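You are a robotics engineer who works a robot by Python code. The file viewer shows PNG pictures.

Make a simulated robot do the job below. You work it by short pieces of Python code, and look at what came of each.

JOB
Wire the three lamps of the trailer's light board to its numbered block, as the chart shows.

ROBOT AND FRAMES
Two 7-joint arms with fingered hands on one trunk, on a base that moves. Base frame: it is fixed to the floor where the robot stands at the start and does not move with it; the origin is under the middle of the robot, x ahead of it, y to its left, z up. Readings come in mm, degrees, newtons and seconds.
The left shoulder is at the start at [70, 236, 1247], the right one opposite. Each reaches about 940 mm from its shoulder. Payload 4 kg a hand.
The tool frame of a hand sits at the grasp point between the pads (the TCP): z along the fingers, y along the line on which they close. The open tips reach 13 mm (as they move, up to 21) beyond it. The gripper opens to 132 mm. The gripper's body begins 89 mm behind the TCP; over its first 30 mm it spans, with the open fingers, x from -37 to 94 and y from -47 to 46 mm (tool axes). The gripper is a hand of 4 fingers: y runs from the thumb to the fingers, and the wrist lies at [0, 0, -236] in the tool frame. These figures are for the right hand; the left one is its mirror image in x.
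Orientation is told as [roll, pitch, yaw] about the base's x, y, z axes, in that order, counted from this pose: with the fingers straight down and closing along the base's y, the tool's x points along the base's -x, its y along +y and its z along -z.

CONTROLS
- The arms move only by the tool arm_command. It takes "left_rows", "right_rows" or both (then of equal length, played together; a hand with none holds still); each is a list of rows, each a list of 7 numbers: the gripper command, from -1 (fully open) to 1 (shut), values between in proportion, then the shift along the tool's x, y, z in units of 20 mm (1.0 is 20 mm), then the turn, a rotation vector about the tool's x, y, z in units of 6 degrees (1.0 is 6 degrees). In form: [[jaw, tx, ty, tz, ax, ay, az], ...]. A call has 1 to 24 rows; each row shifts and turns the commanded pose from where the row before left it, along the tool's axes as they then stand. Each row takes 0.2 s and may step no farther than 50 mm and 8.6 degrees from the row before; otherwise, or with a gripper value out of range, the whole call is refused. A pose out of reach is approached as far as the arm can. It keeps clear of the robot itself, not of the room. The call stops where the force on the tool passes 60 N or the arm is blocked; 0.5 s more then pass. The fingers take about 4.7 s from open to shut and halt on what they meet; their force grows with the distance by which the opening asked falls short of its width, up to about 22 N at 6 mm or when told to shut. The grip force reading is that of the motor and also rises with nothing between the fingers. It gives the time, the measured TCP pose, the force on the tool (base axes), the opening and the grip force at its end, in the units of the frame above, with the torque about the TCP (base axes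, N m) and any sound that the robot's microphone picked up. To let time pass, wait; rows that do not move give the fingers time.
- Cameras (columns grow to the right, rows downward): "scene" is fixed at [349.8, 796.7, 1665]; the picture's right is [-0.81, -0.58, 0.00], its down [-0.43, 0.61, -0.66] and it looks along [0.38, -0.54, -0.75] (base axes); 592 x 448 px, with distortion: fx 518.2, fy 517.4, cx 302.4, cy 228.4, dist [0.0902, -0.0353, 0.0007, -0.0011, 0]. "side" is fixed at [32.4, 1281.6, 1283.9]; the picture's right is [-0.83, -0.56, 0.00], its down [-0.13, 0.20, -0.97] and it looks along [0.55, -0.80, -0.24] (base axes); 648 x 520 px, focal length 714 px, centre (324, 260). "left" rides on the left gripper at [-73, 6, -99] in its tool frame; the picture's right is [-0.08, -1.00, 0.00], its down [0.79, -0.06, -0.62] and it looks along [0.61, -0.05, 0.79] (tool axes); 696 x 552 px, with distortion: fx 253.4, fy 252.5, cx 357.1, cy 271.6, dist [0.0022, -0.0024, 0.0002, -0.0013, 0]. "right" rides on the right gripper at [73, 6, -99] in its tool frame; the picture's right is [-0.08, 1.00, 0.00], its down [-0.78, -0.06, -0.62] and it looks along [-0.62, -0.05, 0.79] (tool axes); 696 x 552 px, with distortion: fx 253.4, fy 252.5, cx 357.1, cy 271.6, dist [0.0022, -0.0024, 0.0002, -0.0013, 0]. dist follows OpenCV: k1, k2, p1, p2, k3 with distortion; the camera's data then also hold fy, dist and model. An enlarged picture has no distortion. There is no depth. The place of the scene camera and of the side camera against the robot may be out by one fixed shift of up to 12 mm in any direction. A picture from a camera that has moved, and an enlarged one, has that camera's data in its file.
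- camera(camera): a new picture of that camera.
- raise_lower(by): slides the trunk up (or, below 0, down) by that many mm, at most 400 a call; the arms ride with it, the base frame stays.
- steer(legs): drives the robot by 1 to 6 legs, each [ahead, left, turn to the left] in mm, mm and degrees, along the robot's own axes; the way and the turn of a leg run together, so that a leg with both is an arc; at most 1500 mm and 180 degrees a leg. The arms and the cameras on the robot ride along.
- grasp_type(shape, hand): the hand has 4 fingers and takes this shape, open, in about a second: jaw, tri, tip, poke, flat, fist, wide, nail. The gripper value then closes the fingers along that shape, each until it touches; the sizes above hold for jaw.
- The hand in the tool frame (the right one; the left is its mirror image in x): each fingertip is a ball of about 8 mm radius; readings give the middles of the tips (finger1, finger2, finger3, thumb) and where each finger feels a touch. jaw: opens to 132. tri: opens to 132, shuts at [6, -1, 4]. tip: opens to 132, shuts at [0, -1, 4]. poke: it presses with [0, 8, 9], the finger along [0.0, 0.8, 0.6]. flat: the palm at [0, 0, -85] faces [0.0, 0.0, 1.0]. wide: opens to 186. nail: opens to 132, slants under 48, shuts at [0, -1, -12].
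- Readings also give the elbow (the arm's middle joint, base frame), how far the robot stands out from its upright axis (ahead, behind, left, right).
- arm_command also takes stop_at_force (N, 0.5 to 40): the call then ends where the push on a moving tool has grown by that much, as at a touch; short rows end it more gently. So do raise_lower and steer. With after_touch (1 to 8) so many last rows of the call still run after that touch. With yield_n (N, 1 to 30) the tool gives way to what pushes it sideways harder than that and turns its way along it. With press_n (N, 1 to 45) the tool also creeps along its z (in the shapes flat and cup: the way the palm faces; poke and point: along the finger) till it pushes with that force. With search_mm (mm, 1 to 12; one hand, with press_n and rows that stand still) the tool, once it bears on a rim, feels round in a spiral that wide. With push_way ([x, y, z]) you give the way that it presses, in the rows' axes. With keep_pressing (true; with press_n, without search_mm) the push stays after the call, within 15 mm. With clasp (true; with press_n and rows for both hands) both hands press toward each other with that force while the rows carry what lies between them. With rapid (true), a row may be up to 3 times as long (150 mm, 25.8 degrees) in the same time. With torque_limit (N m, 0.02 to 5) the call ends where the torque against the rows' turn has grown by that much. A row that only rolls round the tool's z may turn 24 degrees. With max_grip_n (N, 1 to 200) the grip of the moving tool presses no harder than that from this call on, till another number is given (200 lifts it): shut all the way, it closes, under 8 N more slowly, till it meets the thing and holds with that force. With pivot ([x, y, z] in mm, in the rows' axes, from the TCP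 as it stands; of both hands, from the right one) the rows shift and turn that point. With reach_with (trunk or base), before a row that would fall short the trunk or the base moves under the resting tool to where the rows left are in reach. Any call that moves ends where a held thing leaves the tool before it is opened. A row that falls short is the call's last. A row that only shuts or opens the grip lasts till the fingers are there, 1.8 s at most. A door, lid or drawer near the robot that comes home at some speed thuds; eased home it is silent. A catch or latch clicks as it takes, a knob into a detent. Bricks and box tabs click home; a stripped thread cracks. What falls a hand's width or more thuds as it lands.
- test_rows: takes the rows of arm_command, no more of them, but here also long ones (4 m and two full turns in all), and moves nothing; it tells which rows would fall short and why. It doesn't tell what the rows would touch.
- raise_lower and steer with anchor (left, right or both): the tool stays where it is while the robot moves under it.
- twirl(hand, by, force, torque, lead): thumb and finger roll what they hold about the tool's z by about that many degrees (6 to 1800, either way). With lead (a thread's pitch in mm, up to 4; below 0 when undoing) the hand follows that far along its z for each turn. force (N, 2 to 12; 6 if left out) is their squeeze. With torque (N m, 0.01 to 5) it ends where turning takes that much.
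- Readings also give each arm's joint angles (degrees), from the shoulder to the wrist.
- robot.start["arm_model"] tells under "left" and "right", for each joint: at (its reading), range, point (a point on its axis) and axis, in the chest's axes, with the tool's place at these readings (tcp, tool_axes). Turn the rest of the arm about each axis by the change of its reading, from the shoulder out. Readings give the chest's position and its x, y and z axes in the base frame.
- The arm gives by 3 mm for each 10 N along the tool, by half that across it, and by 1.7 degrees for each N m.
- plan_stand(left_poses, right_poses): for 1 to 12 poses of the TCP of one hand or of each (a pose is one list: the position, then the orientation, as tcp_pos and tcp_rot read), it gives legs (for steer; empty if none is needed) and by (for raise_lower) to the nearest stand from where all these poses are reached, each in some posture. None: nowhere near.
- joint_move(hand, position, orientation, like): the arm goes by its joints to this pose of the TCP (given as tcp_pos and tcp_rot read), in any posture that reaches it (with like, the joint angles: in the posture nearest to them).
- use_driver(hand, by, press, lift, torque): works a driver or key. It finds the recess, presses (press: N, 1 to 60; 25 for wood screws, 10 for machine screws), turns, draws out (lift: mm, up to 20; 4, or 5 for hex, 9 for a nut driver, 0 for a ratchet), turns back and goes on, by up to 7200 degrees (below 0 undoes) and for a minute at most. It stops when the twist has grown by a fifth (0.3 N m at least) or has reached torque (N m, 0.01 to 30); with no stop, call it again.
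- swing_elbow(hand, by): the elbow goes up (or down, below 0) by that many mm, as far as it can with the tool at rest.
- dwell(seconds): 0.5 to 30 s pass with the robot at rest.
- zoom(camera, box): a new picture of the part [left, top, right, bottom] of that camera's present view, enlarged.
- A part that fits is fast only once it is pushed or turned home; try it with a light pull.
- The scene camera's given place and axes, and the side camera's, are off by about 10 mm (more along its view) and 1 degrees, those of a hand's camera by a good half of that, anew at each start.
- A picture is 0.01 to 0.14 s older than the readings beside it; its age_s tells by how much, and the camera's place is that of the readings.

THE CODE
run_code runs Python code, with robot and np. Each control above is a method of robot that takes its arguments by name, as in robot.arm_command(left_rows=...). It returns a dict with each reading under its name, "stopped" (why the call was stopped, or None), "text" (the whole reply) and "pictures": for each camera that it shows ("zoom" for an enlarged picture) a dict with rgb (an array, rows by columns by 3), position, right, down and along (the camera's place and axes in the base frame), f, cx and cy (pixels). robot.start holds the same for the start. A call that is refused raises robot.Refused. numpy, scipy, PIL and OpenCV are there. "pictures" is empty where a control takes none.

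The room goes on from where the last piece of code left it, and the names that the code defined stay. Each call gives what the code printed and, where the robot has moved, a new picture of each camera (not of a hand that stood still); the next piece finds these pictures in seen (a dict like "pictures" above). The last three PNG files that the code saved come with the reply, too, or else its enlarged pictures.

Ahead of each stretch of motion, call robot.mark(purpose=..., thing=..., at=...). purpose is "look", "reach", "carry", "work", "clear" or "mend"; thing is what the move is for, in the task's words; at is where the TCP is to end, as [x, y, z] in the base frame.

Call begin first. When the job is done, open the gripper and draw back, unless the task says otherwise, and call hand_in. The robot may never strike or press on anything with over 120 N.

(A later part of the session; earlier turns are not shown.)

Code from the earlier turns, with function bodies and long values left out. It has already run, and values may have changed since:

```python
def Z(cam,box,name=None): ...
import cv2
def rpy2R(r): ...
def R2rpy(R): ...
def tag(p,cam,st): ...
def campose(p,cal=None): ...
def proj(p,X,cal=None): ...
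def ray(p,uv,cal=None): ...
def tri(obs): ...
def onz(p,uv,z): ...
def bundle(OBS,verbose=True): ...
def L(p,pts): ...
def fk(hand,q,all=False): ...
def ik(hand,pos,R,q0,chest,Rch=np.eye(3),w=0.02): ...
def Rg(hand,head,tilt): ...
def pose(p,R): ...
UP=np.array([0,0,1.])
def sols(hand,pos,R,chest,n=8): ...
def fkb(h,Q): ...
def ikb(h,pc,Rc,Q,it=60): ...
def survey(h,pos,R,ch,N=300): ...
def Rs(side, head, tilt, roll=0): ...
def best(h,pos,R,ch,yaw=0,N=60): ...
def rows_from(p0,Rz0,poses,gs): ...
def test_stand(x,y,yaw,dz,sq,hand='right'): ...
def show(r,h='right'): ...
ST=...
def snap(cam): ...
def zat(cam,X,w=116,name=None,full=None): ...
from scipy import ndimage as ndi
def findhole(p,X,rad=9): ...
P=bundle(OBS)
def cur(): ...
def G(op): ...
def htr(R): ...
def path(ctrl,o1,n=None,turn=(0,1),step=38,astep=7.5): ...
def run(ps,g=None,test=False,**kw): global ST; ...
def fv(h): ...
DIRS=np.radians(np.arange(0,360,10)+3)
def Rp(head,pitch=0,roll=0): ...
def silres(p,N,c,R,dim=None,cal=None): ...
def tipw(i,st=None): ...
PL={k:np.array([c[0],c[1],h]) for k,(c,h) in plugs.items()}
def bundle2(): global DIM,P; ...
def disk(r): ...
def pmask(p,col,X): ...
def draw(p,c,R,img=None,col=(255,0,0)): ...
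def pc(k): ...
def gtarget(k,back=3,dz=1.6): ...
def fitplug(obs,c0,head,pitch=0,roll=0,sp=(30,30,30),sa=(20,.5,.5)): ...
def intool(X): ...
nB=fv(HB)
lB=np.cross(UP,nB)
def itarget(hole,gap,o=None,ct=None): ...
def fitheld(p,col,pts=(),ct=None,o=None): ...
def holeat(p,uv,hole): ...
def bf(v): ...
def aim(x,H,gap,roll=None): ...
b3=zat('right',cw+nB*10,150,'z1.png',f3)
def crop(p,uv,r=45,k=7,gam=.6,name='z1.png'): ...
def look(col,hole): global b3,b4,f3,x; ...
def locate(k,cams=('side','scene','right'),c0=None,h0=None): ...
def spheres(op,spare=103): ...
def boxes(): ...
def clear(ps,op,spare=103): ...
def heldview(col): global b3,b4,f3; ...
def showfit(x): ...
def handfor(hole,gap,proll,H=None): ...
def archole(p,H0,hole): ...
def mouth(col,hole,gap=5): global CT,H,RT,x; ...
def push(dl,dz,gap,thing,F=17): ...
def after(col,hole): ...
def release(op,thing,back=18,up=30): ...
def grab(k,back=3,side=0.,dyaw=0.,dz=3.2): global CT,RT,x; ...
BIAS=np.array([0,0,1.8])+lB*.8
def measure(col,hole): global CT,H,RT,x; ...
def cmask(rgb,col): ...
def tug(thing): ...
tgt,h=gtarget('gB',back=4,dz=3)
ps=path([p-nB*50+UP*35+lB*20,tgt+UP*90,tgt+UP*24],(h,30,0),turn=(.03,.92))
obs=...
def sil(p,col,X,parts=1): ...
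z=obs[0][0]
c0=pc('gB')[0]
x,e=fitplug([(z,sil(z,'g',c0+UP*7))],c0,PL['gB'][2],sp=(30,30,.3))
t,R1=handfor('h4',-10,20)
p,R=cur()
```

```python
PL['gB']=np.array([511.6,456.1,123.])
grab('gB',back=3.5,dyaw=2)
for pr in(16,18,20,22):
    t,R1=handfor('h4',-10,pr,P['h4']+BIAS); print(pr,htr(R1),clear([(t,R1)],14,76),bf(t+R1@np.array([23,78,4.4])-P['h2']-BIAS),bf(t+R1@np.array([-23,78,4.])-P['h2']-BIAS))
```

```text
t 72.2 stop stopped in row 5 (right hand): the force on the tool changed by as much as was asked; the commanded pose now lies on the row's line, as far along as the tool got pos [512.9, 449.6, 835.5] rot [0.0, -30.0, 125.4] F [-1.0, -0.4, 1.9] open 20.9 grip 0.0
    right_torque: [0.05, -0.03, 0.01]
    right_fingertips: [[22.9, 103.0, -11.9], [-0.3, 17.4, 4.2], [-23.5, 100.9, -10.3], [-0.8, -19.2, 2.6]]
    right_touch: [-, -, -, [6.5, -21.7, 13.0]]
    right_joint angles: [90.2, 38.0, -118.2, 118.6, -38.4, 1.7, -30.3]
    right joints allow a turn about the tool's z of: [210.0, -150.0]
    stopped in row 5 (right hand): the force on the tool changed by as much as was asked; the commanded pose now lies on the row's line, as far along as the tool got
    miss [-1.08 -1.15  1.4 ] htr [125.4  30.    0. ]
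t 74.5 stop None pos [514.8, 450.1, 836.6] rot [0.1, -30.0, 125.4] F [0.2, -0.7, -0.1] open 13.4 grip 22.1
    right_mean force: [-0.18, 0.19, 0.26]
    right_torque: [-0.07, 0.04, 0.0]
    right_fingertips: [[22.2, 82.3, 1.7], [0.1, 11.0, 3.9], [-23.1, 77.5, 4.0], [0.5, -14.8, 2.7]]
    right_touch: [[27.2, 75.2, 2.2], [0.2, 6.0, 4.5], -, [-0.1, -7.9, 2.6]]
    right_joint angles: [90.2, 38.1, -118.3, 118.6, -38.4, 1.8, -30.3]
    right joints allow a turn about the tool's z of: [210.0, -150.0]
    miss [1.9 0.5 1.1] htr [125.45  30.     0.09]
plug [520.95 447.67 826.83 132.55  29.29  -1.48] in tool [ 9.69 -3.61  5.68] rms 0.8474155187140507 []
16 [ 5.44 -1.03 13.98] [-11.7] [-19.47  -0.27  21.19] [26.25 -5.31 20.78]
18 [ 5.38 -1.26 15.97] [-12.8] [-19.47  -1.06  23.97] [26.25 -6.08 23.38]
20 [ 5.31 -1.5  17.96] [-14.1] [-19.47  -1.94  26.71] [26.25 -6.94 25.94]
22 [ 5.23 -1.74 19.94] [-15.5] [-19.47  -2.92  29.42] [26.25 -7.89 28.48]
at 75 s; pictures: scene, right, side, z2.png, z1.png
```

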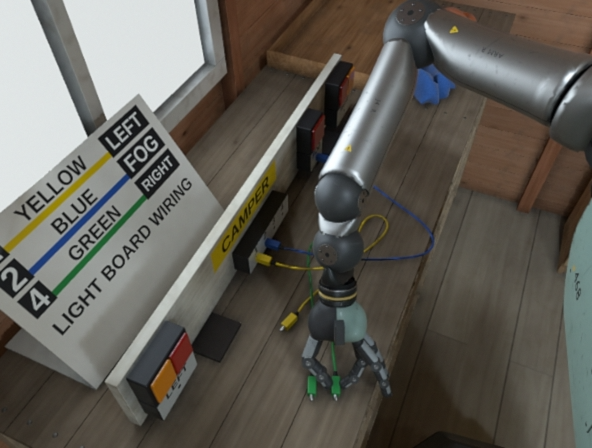

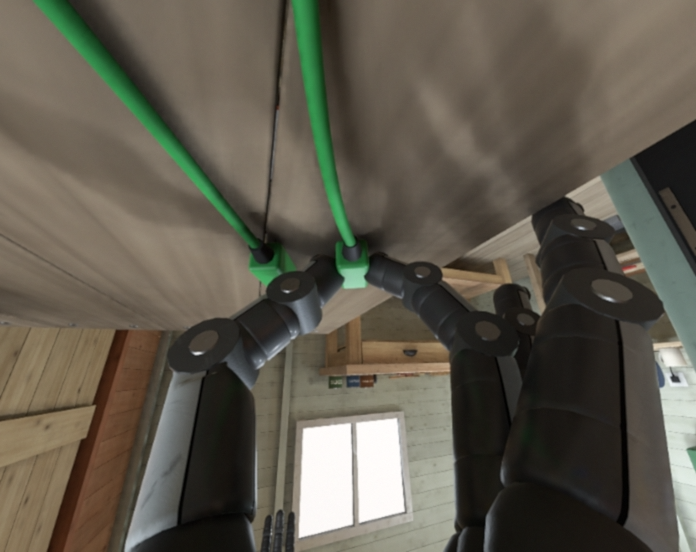

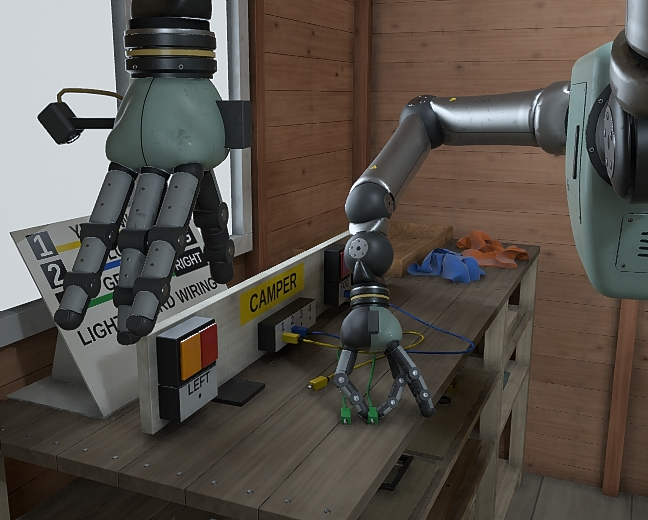

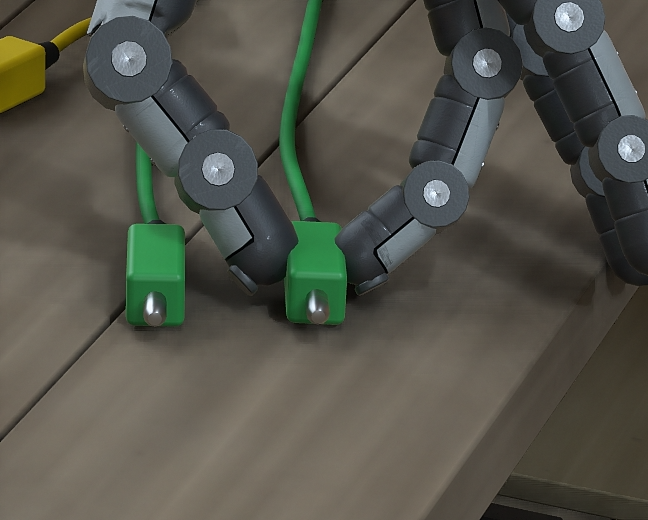

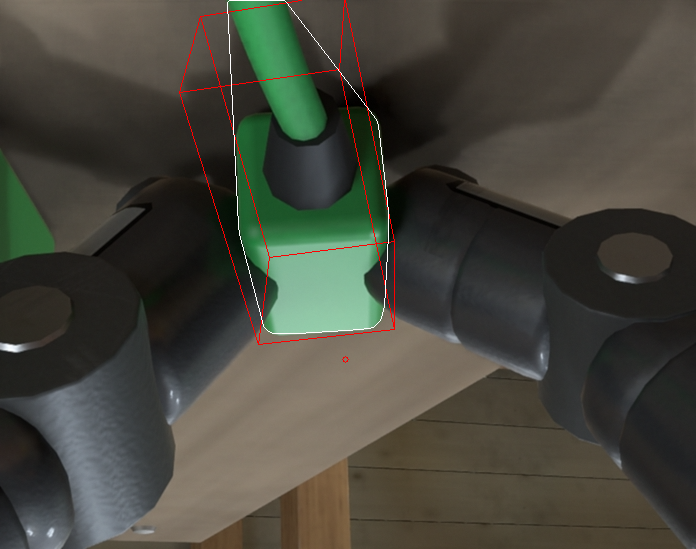

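```python
def sil(p,col,X,parts=1):
    m=ndi.binary_opening(cmask(p['rgb'],col),iterations=2); lab,n=ndi.label(m); uv=proj(p,X)
    o,Rc=campose(p); s=p['f']/((X-o)@Rc[:,2])
    yy,xx=np.nonzero(m); d=np.hypot(xx-uv[0],yy-uv[1]); l=lab[yy,xx]
    keep=[l[np.argmin(d)]]+[i for i in range(1,n+1) if d[l==i].max()<23*s and yy[l==i].min()>5 and np.abs(xx[l==i]-uv[0]).max()<12*s and (l==i).sum()>3*s*s and p['cam']=='right']
    k=np.isin(l,keep); xx,yy=xx[k],yy[k]
    hull=cv2.convexHull(np.stack([xx,yy],1).astype(np.float32))[:,0]; p['hull']=hull
    d=np.stack([np.cos(DIRS),np.sin(DIRS)],1); hh=((hull-[p['cx'],p['cy']])@d.T).max(0)+.2
    N=np.concatenate([d,-hh[:,None]/p['f']],1); return N/np.linalg.norm(N,axis=1)[:,None]
CT=np.array([-2,-1.5,9.]); x=fitheld(b3,'g'); CT=intool(x[:3]); RT=cur()[1].T@Rp(*x[3:])
for pr in(16,18,20,22):
    t,R1=handfor('h4',-10,pr,P['h4']+BIAS); print(pr,htr(R1),clear([(t,R1)],14,76),bf(t+R1@np.array([23,78,4.4])-P['h2']-BIAS),bf(t+R1@np.array([-23,78,4.])-P['h2']-BIAS))
assert abs(x[4])<3
pr=21+x[5]
p,R=cur(); t,R1=handfor('h4',28,pr,P['h4']+BIAS-UP*.5)
ps=path([p+UP*110,np.array([520,300,940.]),t-nB*90+UP*45-lB*15,t],htr(R1),n=22,turn=(.08,.9)); print(clear(ps,14,76))
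robot.mark(purpose='carry',thing='first green plug to socket 4',at=list(map(float,handfor('h4',0,pr)[0])))
if min(clear(ps,14,76))>8:
    run(ps,1.,test=True); measure('g','h4')
```

```text
plug [521.07 447.45 826.98 132.31  28.65  -1.34] in tool [ 9.83 -3.59  5.43] rms 0.8449224366011738 []
16 [ 5.61 -0.33 14.03] [-11.3] [-19.58  -0.24  20.85] [26.15 -5.27 20.98]
18 [ 5.55 -0.56 16.02] [-12.5] [-19.58  -1.01  23.62] [26.15 -6.05 23.58]
20 [ 5.48 -0.79 18.01] [-13.7] [-19.58  -1.88  26.37] [26.15 -6.92 26.15]
22 [ 5.4  -1.03 19.99] [-15.1] [-19.58  -2.85  29.08] [26.15 -7.88 28.68]
Traceback (most recent call last):
  File "code50", line 14, in <module>
    assert abs(x[4])<3
           ^^^^^^^^^^^
AssertionError
at 75 s; pictures: none, as the robot has not moved
```

```python
def sil(p,col,X,parts=1):
    m=cmask(p['rgb'],col); uv=proj(p,X); o,Rc=campose(p); s=p['f']/((X-o)@Rc[:,2])
    if p['cam']=='right':
        l0,_=ndi.label(cv2.erode(m.astype(np.uint8),disk(.9*s)))
        ids=[i for i in set(l0[0])|set(l0[:,0])|set(l0[:,-1]) if i]
        m=m&~(cv2.dilate(np.isin(l0,ids).astype(np.uint8),disk(1.7*s))>0)
    m=ndi.binary_opening(m,iterations=2); lab,n=ndi.label(m)
    yy,xx=np.nonzero(m); d=np.hypot(xx-uv[0],yy-uv[1]); l=lab[yy,xx]
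    keep=[l[np.argmin(d)]]+[i for i in range(1,n+1) if d[l==i].max()<23*s and yy[l==i].min()>5 and np.abs(xx[l==i]-uv[0]).max()<12*s and (l==i).sum()>3*s*s and p['cam']=='right']
    k=np.isin(l,keep); xx,yy=xx[k],yy[k]
    hull=cv2.convexHull(np.stack([xx,yy],1).astype(np.float32))[:,0]; p['hull']=hull
    d=np.stack([np.cos(DIRS),np.sin(DIRS)],1); hh=((hull-[p['cx'],p['cy']])@d.T).max(0)+.2
    N=np.concatenate([d,-hh[:,None]/p['f']],1); return N/np.linalg.norm(N,axis=1)[:,None]
CT=np.array([-2,-1.5,9.]); x=fitheld(b3,'g'); CT=intool(x[:3]); RT=cur()[1].T@Rp(*x[3:])
for pr in(16,18,20,22):
    t,R1=handfor('h4',-10,pr,P['h4']+BIAS); print(pr,htr(R1),clear([(t,R1)],14,76),bf(t+R1@np.array([23,78,4.4])-P['h2']-BIAS),bf(t+R1@np.array([-23,78,4.])-P['h2']-BIAS))
assert abs(x[4])<3
pr=21+x[5]
p,R=cur(); t,R1=handfor('h4',28,pr,P['h4']+BIAS-UP*.5)
ps=path([p+UP*110,np.array([520,300,940.]),t-nB*90+UP*45-lB*15,t],htr(R1),n=22,turn=(.08,.9)); print(clear(ps,14,76))
robot.mark(purpose='carry',thing='first green plug to socket 4',at=list(map(float,handfor('h4',0,pr)[0])))
if min(clear(ps,14,76))>8:
    run(ps,1.,test=True); measure('g','h4')
```

```text
plug [513.88 456.73 827.78 123.11  -0.2   -0.36] in tool [-0.73 -3.11 10.6 ] rms 0.1127441483908772 []
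16 [14.3  30.89 16.43] [2.0] [-42.    -1.42  16.35] [-2.48 -6.52 39.34]
18 [14.32 30.98 18.43] [4.5] [-42.    -2.04  19.09] [-2.48 -7.94 41.88]
20 [14.35 31.07 20.42] [6.9] [-42.    -2.75  21.8 ] [-2.48 -9.44 44.37]
22 [14.39 31.17 22.42] [9.3] [-42.    -3.56  24.49] [ -2.48 -11.03  46.81]
[163.4, 167.6, 180.8, 184.6, 178.7, 174.5, 172.0, 171.5, 171.5, 170.9, 169.7, 167.9, 164.6, 159.0, 152.1, 143.6, 131.5, 116.1, 90.3, 61.8, 43.8, 34.8]
t 79.5 stop None pos [733.7, 205.1, 873.0] rot [24.3, -29.1, 1.8] F [-0.4, 1.1, -0.1] open 13.4 grip 21.8
    right_torque: [0.01, -0.01, -0.03]
    right_fingertips: [[23.4, 79.7, 2.5], [0.1, 11.0, 3.9], [-23.1, 77.5, 4.0], [0.5, -14.8, 2.7]]
    right_touch: [-, [0.2, 6.6, 3.8], -, [0.3, -8.0, 1.6]]
    right_joint angles: [95.8, 85.2, -122.4, 123.5, -28.5, -17.6, 36.4]
    right joints allow a turn about the tool's z of: [130.0, -210.0]
    miss [-0.19 -2.81 -1.9 ] htr [14.18 31.41 21.07]
plug [739.21 207.77 865.94  10.47   0.42  19.22] in tool [-1.45 -1.38  9.13] rms 0.02792294395811087 []
(array([352.43, 381.89]), array([0.52, 0.86]), array([6.26, 6.59]))
arc 118 [-0.67 -0.8 ] 0.041984451337857484
hole-tip [28.92  1.65 -0.75] hole-P [-0.    0.13  1.  ]
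blob-arc [-0.   -0.01  0.03]
at 80 s; pictures: scene, right, side, z1.png, z2.png
```

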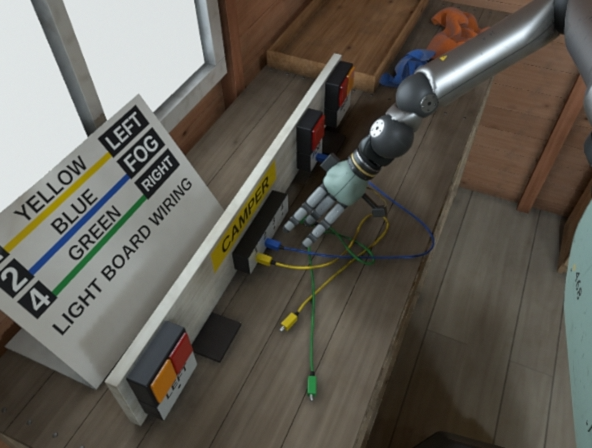

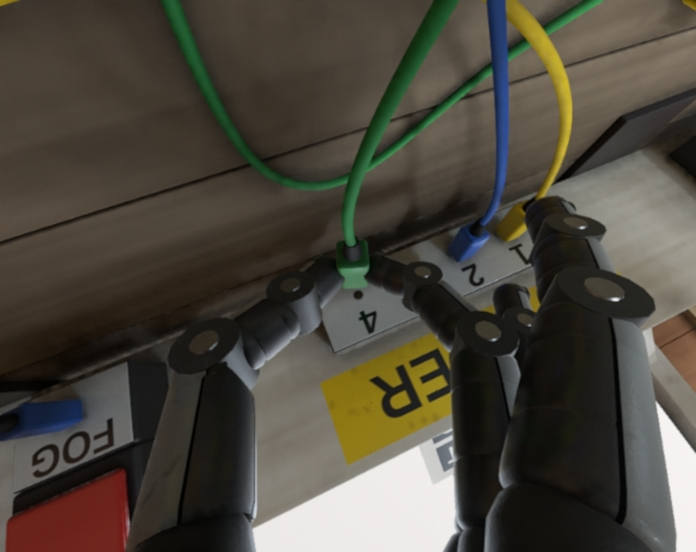

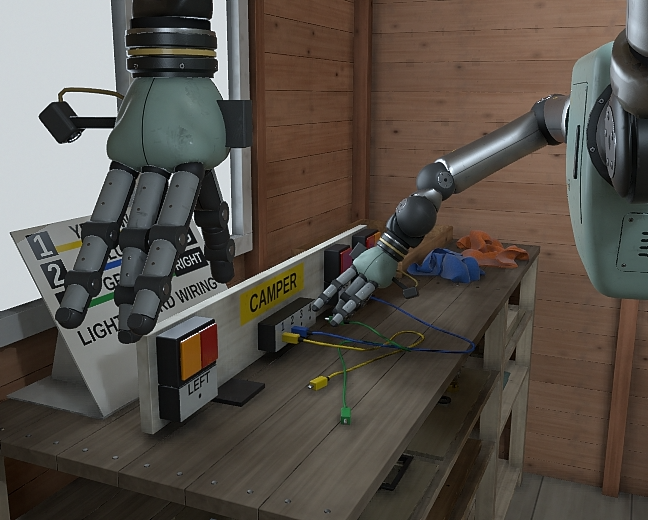

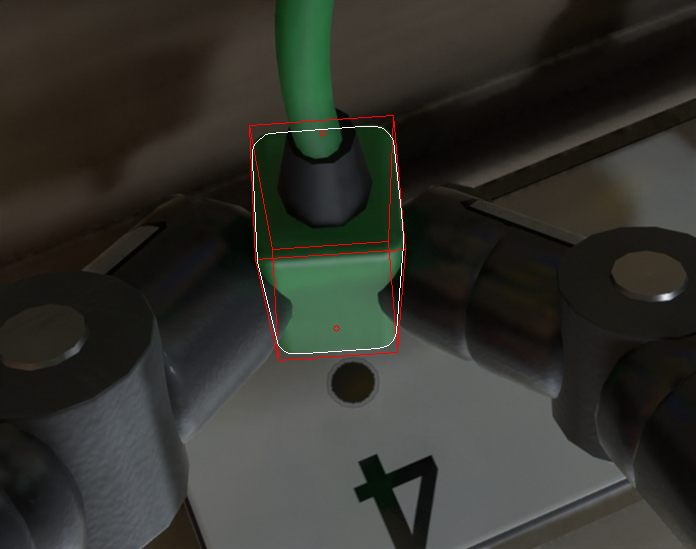

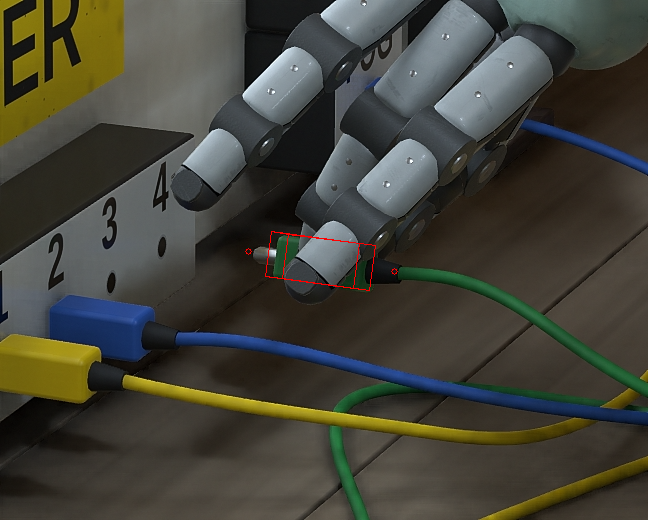

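```python
def aim(x,H,gap,roll=None):
    t,R1=handfor(None,gap,x[5] if roll is None else roll,H); return t,htr(R1)
mouth('g','h4',gap=5)
```

```text
t 81.5 stop None pos [755.0, 211.7, 872.4] rot [24.2, -28.8, 2.9] F [-0.7, 0.5, 0.1] open 13.4 grip 22.1
    right_torque: [-0.01, 0.02, 0.02]
    right_fingertips: [[23.4, 79.7, 2.5], [0.1, 11.0, 3.9], [-23.1, 77.5, 4.0], [0.5, -14.8, 2.7]]
    right_touch: [-, [-0.6, 5.9, 4.3], -, [-0.1, -8.6, 2.5]]
    right_joint angles: [95.5, 81.8, -121.1, 119.3, -28.9, -14.6, 36.7]
    right joints allow a turn about the tool's z of: [130.0, -210.0]
    miss [-2.    0.78 -0.07] htr [15.12 31.08 21.05]
plug [760.11 214.85 865.37  11.57   0.51  19.27] in tool [-1.22 -0.93  9.12] rms 0.041884618230971046 []
arc 26 [ 1.24 -1.47] 0.04727790148101747
hole-tip [ 7.   -0.22 -1.7 ]
hole-tip by old fit [ 6.78  0.25 -1.46]
at 81 s; pictures: scene, right, side, z2.png, z1.png, z3.png
```

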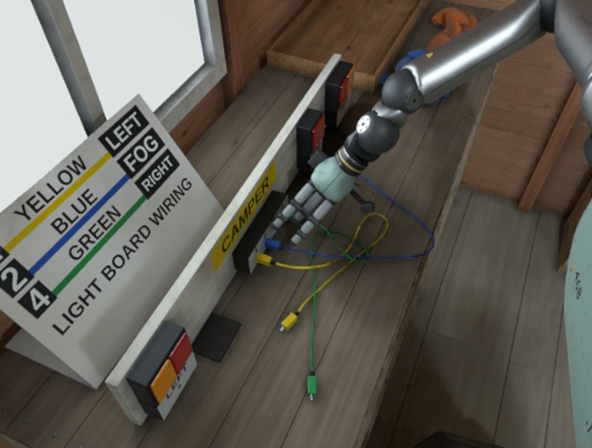

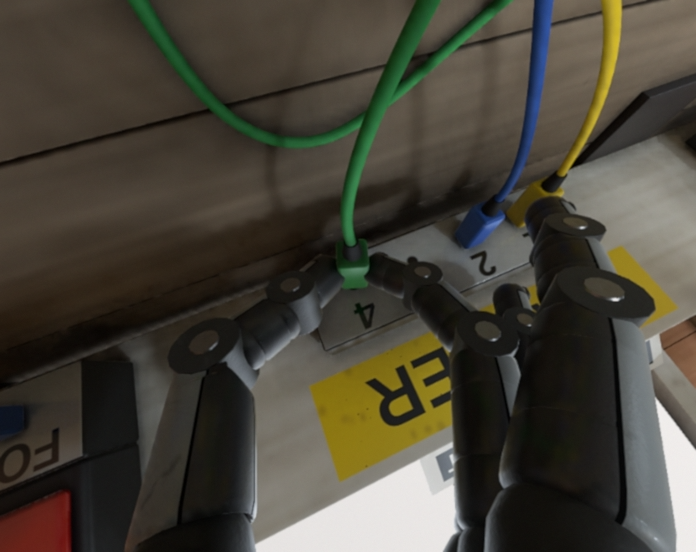

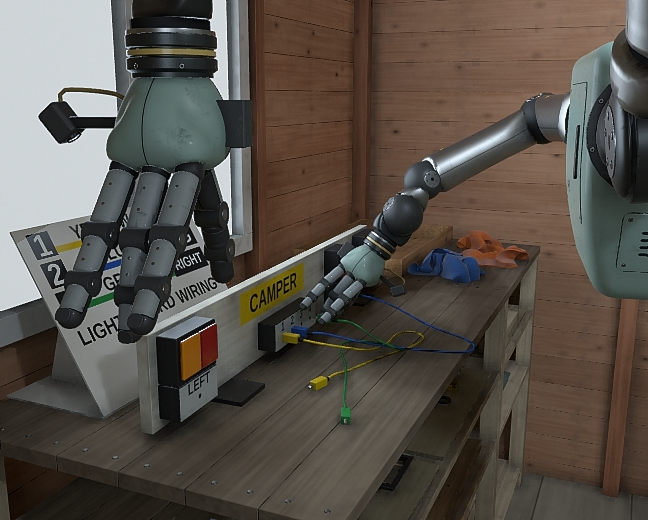

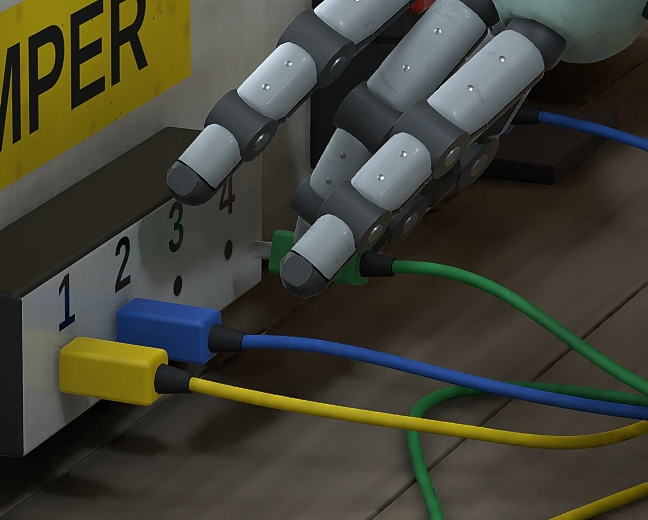

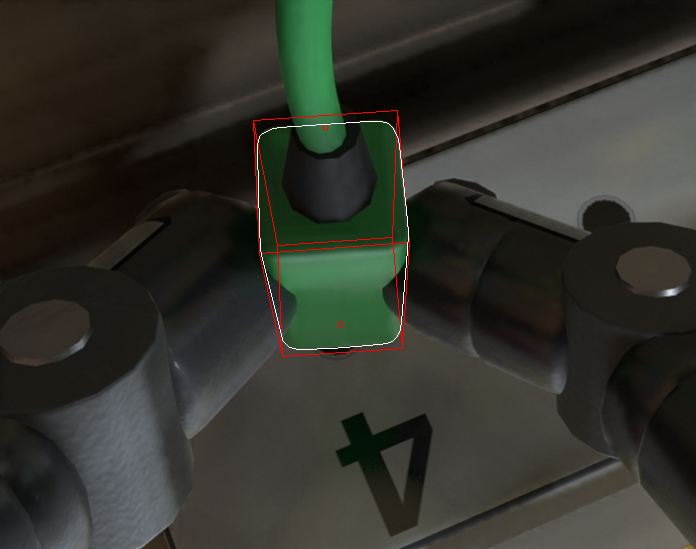

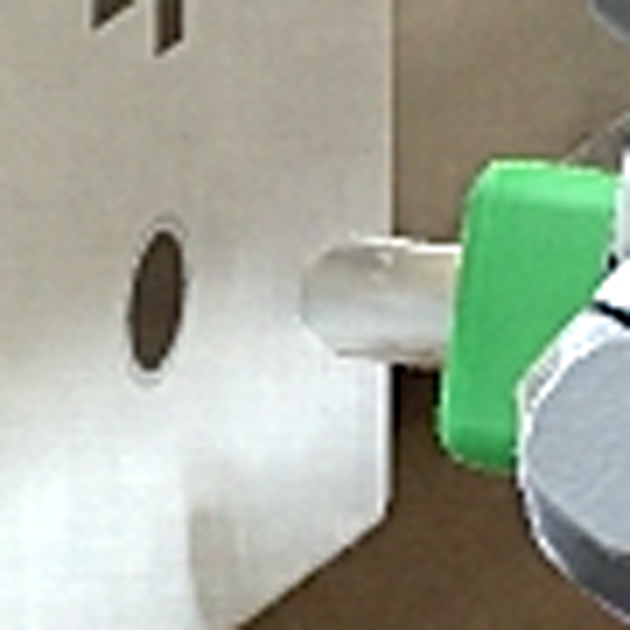

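```python
if push(-.1,-1.35,6.8,'green plug into socket 4'): tug('the green plug in socket 4')
after('g','h4')
```

```text
t 85.7 stop stopped in row 17 (right hand): the force on the tool changed by as much as was asked; the commanded pose now lies on the row's line, as far along as the tool got pos [771.8, 214.9, 871.0] rot [24.0, -28.1, 3.3] F [-4.2, -1.4, 0.8] open 13.6 grip 22.1
    right_torque: [0.01, -0.01, 0.02]
    right_fingertips: [[23.4, 79.7, 2.5], [0.1, 11.0, 3.9], [-23.1, 77.5, 4.0], [0.5, -14.8, 2.7]]
    right_touch: [-, [0.0, 7.8, 4.1], -, [0.3, -7.2, 1.8]]
    right_joint angles: [94.8, 78.9, -119.7, 115.4, -29.9, -12.2, 37.6]
    right joints allow a turn about the tool's z of: [130.0, -210.0]
    heard: snap
    stopped in row 17 (right hand): the force on the tool changed by as much as was asked; the commanded pose now lies on the row's line, as far along as the tool got
    miss [-8.86 -2.08 -0.05] htr [15.14 30.31 21.03]
t 86.7 stop None pos [772.9, 217.5, 871.7] rot [24.3, -28.6, 3.2] F [3.4, -0.9, -1.3] open 13.5 grip 22.0
    right_mean force: [3.06, -0.83, -0.62]
    right_torque: [0.0, 0.0, -0.05]
    right_fingertips: [[23.4, 79.7, 2.5], [0.1, 11.0, 3.9], [-23.1, 77.5, 4.0], [0.5, -14.8, 2.7]]
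    right_touch: [-, [0.5, 7.1, 3.9], -, [0.2, -6.5, 1.6]]
    right_joint angles: [94.6, 79.4, -119.7, 116.0, -29.2, -12.8, 37.2]
    right joints allow a turn about the tool's z of: [130.0, -210.0]
    miss [5.08 3.44 0.7 ] htr [15.4  30.89 21.18]
hole-tip [-11.9   -3.33  -0.19]
at 87 s; pictures: scene, right, side, z1.png, z2.png, z3.png
```

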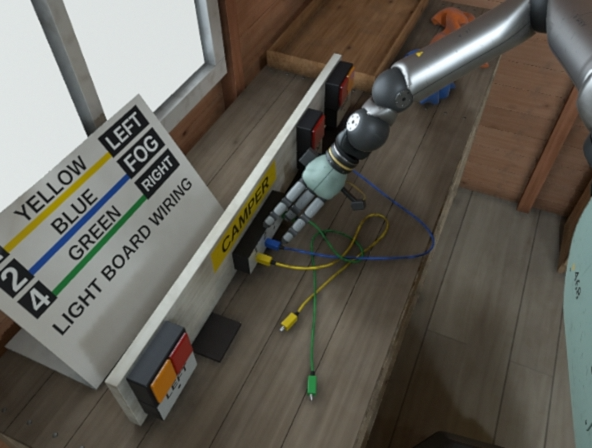

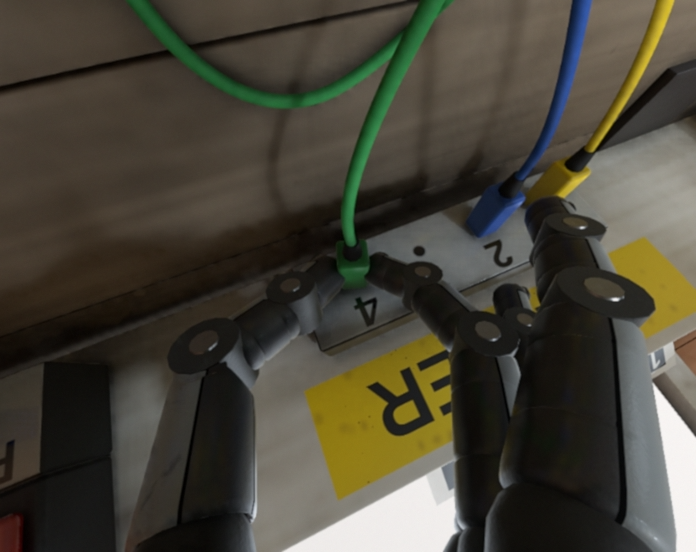

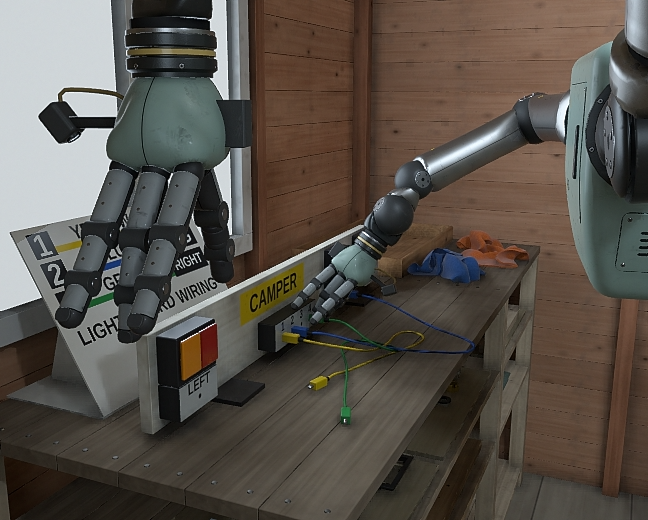

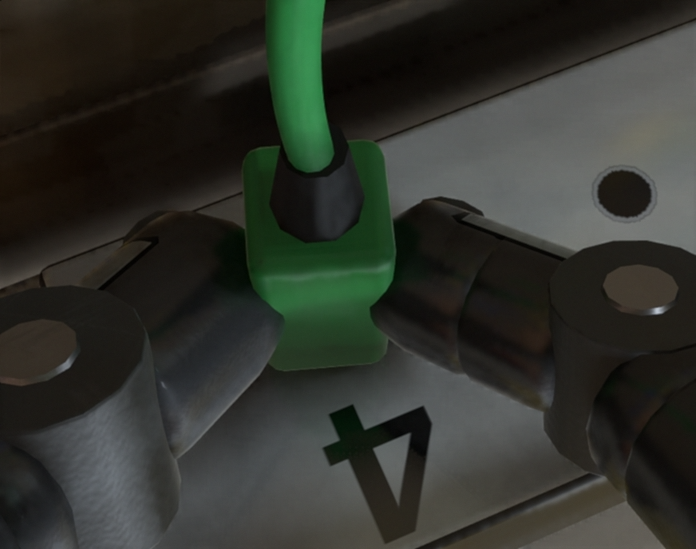

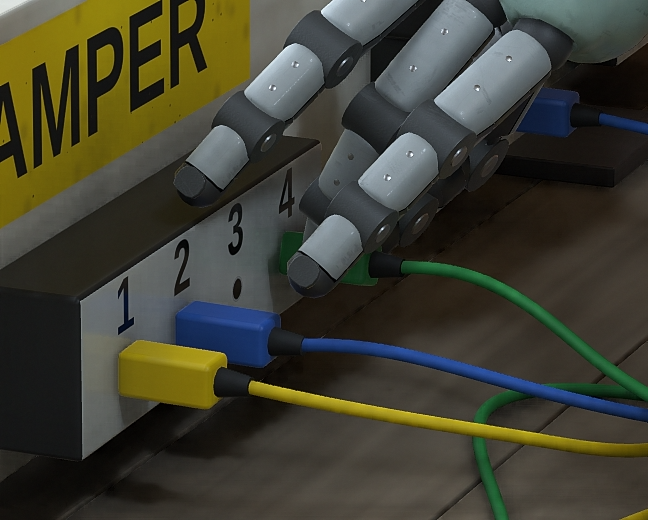

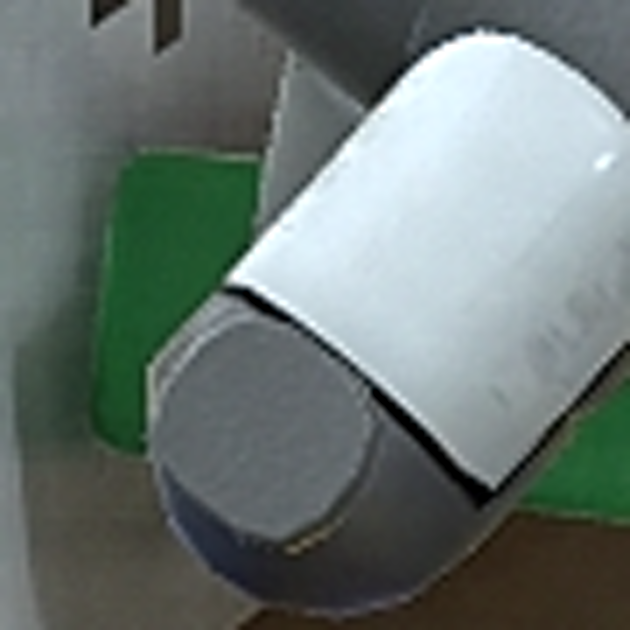

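```python
def release(op,thing,back=18,up=30):
    p,R=cur(); F=np.array(ST.get('right_mean force',ST['right_force'])); p1=p+np.clip(F/1.8,-2.5,2.5)
    ro=np.radians(htr(R)[2]); U=UP*np.cos(ro)-lB*np.sin(ro)
    robot.mark(purpose='clear',thing=thing,at=list(map(float,p-back*nB+U*up)))
    run([(p1,R)]*3+[(p1-nB*back*a+U*up*b,R) for a,b in((.08,.12),(.45,.55),(1,1))],G(op))
ob=locate('gA',('scene',)); x,e=fitplug(ob,pc('gA')[0],PL['gA'][2],sp=(30,30,.3)); PL['gA']=x[[0,1,3]]
release(26,'green plug in socket 4')
tgt,h=gtarget('gA',back=3,dz=3)
p,R=cur()
ps=path([p-nB*50+UP*45+lB*30,tgt+UP*110,tgt+UP*24],(h,30,0),turn=(.03,.92)); print(clear(ps,26))
robot.mark(purpose='reach',thing='second green plug',at=list(map(float,tgt)))
if min(clear(ps,26))>3:
    run(ps,test=True)
    obs=locate('gA',('right',))
    b4=zat('side',np.array([680,280,840.]),150)
```

```text
scene (array([547.85, 476.65, 827.18, 121.71,  -0.2 ,   0.  ]), 0.26875189555534107)
t 88.4 stop None pos [756.0, 200.2, 900.5] rot [24.3, -28.5, 3.2] F [0.5, 0.3, 0.3] open 26.2 grip 0.0
    right_torque: [-0.01, -0.01, -0.01]
    right_fingertips: [[22.9, 99.7, -9.0], [-0.4, 21.2, 5.3], [-23.0, 101.2, -9.0], [0.1, -22.3, 2.7]]
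    right_joint angles: [97.3, 85.2, -117.1, 120.5, -35.0, -11.8, 37.2]
    right joints allow a turn about the tool's z of: [130.0, -210.0]
    miss [-3.21 -2.53  1.17] htr [15.36 30.78 21.2 ]
[35.0, 45.4, 56.7, 66.5, 74.8, 80.7, 86.1, 91.2, 96.2, 99.6, 102.3, 109.1, 121.2, 134.2, 131.0, 123.8, 121.7, 121.6]
t 93.0 stop None pos [551.4, 469.8, 855.6] rot [0.0, -30.0, 121.4] F [-0.2, 0.3, -0.7] open 26.4 grip 0.1
    right_torque: [-0.01, 0.0, 0.01]
    right_fingertips: [[22.8, 103.1, -12.2], [-0.4, 21.2, 5.3], [-23.0, 101.2, -9.0], [0.1, -22.3, 2.7]]
    right_joint angles: [93.1, 36.7, -117.1, 114.5, -39.0, 5.4, -26.5]
    right joints allow a turn about the tool's z of: [210.0, -150.0]
    miss [ 1.64 -1.86 -2.3 ] htr [121.4  30.    0. ]
right (array([544.14, 479.17, 827.99, 121.66,   0.51,   0.21]), 0.09030141806317693)
at 93 s; pictures: scene, right, side, 277_zoom.png, 282_zoom.png, 284_zoom.png
```

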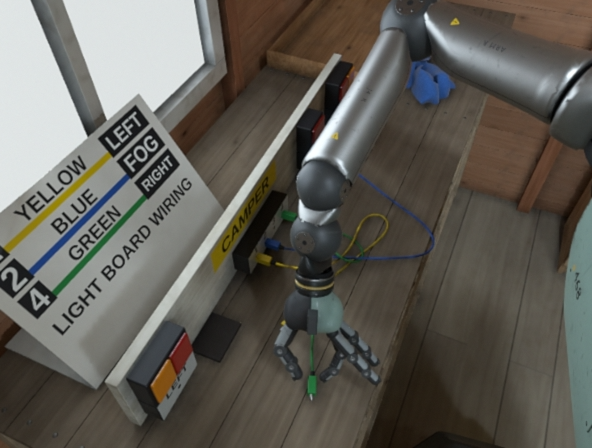

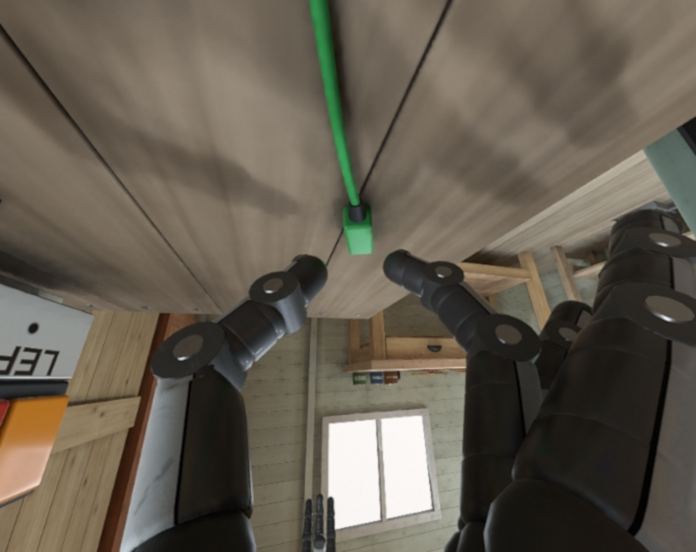

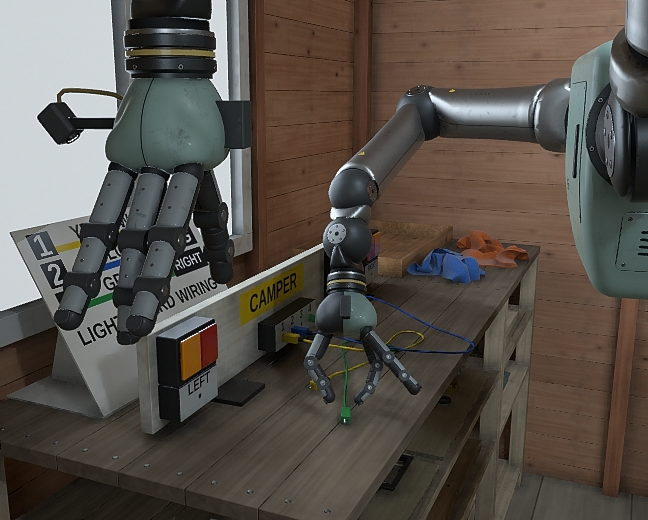

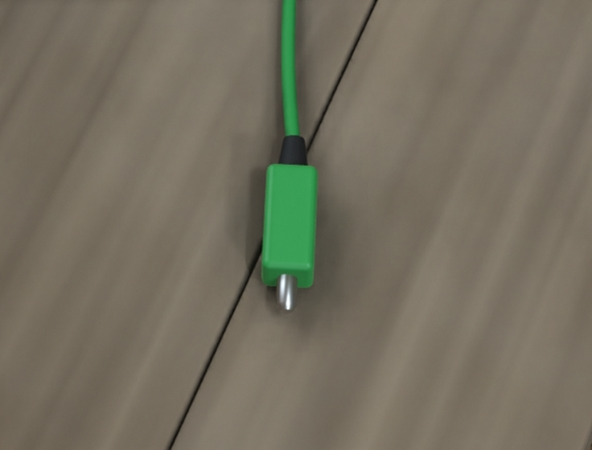

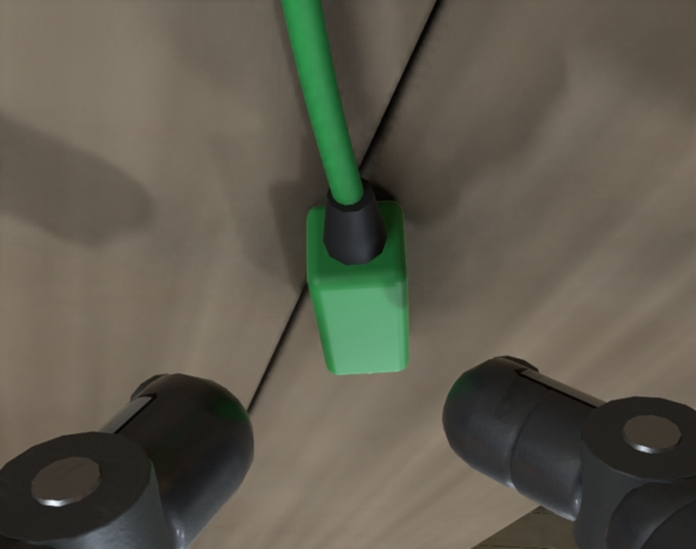

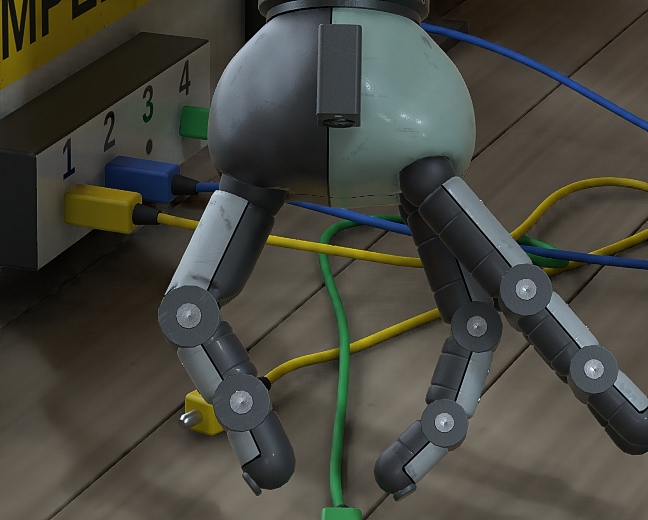

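```python
PL['gA']=np.array([544.9,478.3,121.7])
grab('gA',back=3,dz=3.8)
assert 9<ST['right_opening']<15 and ST['right_finger_force']>8
p,R=cur()
robot.mark(purpose='carry',thing='second green plug to the RIGHT lamp',at=list(map(float,P['RIGHT']-31*nB+UP*8)))
ps=path([p+UP*70,np.array([505,550,990.])],(105,30,0),n=10,turn=(.2,1))
run(ps,1.,test=True)
a=zat('side',np.array([640,300,860.]),220,'z1.png'); a=zat('scene',np.array([640,260,830.]),200,'z2.png')
```

```text
t 94.5 stop None pos [546.3, 475.5, 835.7] rot [0.1, -29.9, 121.8] F [-0.3, 0.0, 0.7] open 26.4 grip 0.1
    right_torque: [-0.02, -0.01, 0.0]
    right_fingertips: [[22.8, 103.1, -12.2], [-0.4, 21.2, 5.3], [-23.0, 101.2, -9.0], [0.1, -22.3, 2.7]]
    right_joint angles: [90.6, 34.9, -117.6, 112.6, -37.8, 4.1, -27.8]
    right joints allow a turn about the tool's z of: [210.0, -150.0]
    miss [-0.51  2.19  1.  ] htr [121.85  29.9    0.09]
t 96.2 stop None pos [546.1, 475.4, 835.9] rot [0.1, -29.9, 121.8] F [-0.1, -0.2, 0.6] open 9.5 grip 22.3
    right_mean force: [-0.18, -0.2, -0.13]
    right_torque: [-0.08, 0.06, -0.02]
    right_fingertips: [[23.1, 90.6, -1.9], [0.3, 11.8, 5.2], [-23.2, 87.0, 0.2], [-0.5, -14.2, 2.4]]
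    right_touch: [[26.8, 90.2, 4.6], [-0.5, 7.0, 4.4], -, [-0.2, -7.0, 3.2]]
    right_joint angles: [90.6, 34.9, -117.6, 112.6, -37.8, 4.1, -27.8]
    right joints allow a turn about the tool's z of: [210.0, -150.0]
    miss [-0.2 -0.1  0.2] htr [121.85  29.9    0.09]
plug [546.92 479.34 828.52 120.16   0.49  -0.18] in tool [ 1.15 -2.79  7.84] rms 0.18213759009659106 []
t 98.6 stop None pos [504.0, 550.9, 990.2] rot [0.1, -29.9, 105.2] F [-0.4, 0.2, 0.1] open 9.5 grip 22.0
    right_torque: [0.02, -0.01, 0.0]
    right_fingertips: [[22.8, 77.6, 4.2], [0.3, 11.8, 5.2], [-23.0, 84.2, 1.8], [-0.7, -13.0, 2.8]]
    right_touch: [-, [-0.1, 7.1, 5.3], -, [-0.3, -6.4, 3.4]]
    right_joint angles: [104.9, 26.9, -103.2, 124.6, -48.1, 0.5, 13.8]
    right joints allow a turn about the tool's z of: [160.0, -190.0]
    miss [-1.   0.9  0.2] htr [105.25  29.9    0.09]
at 99 s; pictures: scene, right, side, z1.png, z2.png
```

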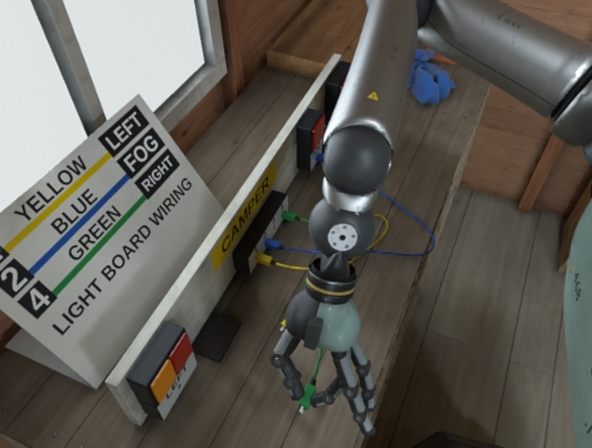

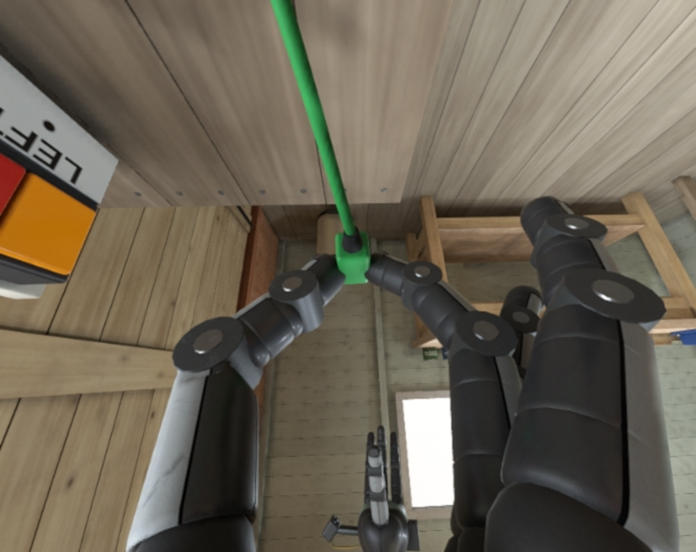

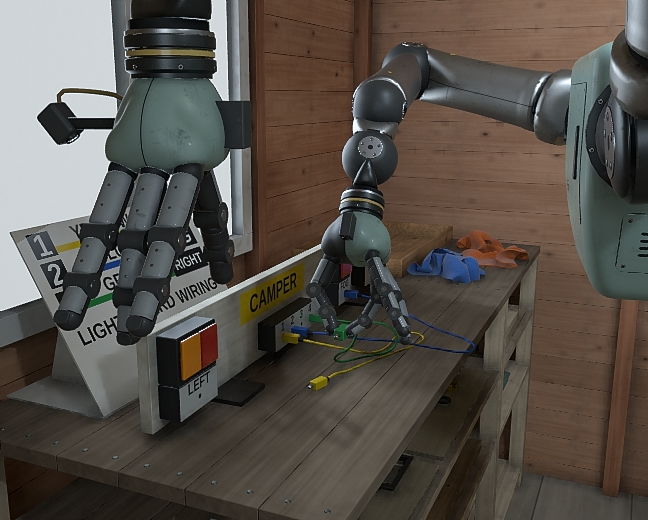

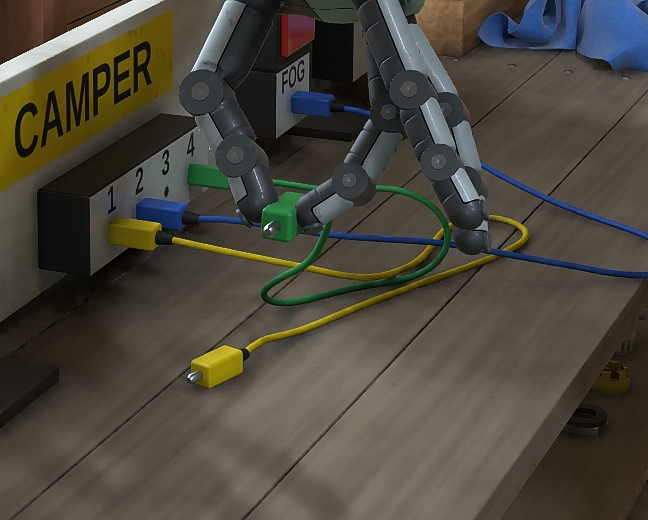

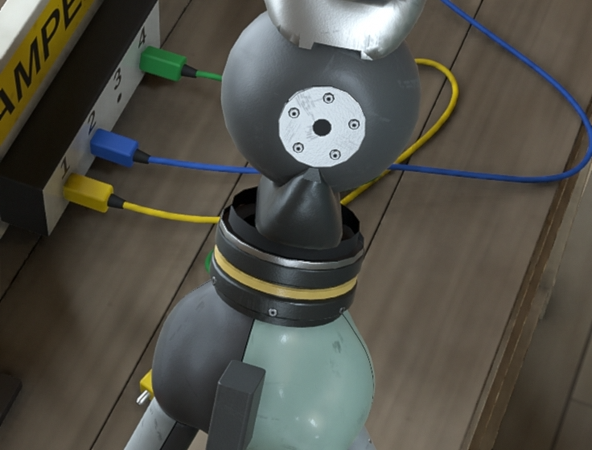

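```python
heldview('g'); CT=np.array([-.5,-1.5,8.]); x=fitheld(b3,'g'); CT=intool(x[:3]); RT=cur()[1].T@Rp(*x[3:])
assert abs(x[4])<10
p,R=cur(); t,R1=handfor('RIGHT',28,x[5]*.5,P['RIGHT']+BIAS-UP*.5); print(htr(R1),clear([handfor('RIGHT',-10,x[5]*.5)],14,76))
ps=path([np.array([500,300,1030.]),np.array([590,-120,980.]),t-nB*90+UP*30,t],htr(R1),n=24,turn=(0,.8),step=45); print(clear(ps,14,76),max(np.linalg.norm(b[0]-a[0]) for a,b in zip(ps,ps[1:])))
if min(clear(ps,14,76))>8:
    run(ps,1.,test=True); measure('g','RIGHT')
```

```text
plug [504.84 554.97 982.06 103.5    3.79  -1.39] in tool [ 0.84 -1.9   8.9 ] rms 0.10306082080194434 []
[13.6  26.13  0.9 ] [4.9]
[164.8, 175.1, 194.1, 216.1, 227.2, 232.0, 235.1, 236.5, 236.8, 236.2, 230.9, 216.0, 206.8, 198.7, 193.2, 186.8, 180.7, 167.2, 142.4, 116.7, 93.1, 63.7, 46.0, 36.9] 39.25115558571262
right hand would fall short: row 5, 6, 7, 8, 9, 10 (row 5: joint 4 at its end (1 is at the shoulder); short by 30.0 mm and 2.0 degrees; another posture of the arm reaches the last pose; with reach_with the robot looks for a place from which the rows are in reach)
right fingertips at the last pose, as now bent (base frame): [[775.0, -85.0, 859.0], [811.0, -144.0, 867.0], [813.0, -70.0, 881.0], [816.0, -169.0, 868.0]]
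Traceback (most recent call last):
  File "code56", line 7, in <module>
    run(ps,1.,test=True); measure('g','RIGHT')
    ~~~^^^^^^^^^^^^^^^^^
  File "code19", line 28, in run
    if 'every row' not in t: print(t); raise RuntimeError('reach')
                                       ^^^^^^^^^^^^^^^^^^^^^^^^^^^
RuntimeError: reach
at 99 s; pictures: scene, side, z1.png, z2.png
```

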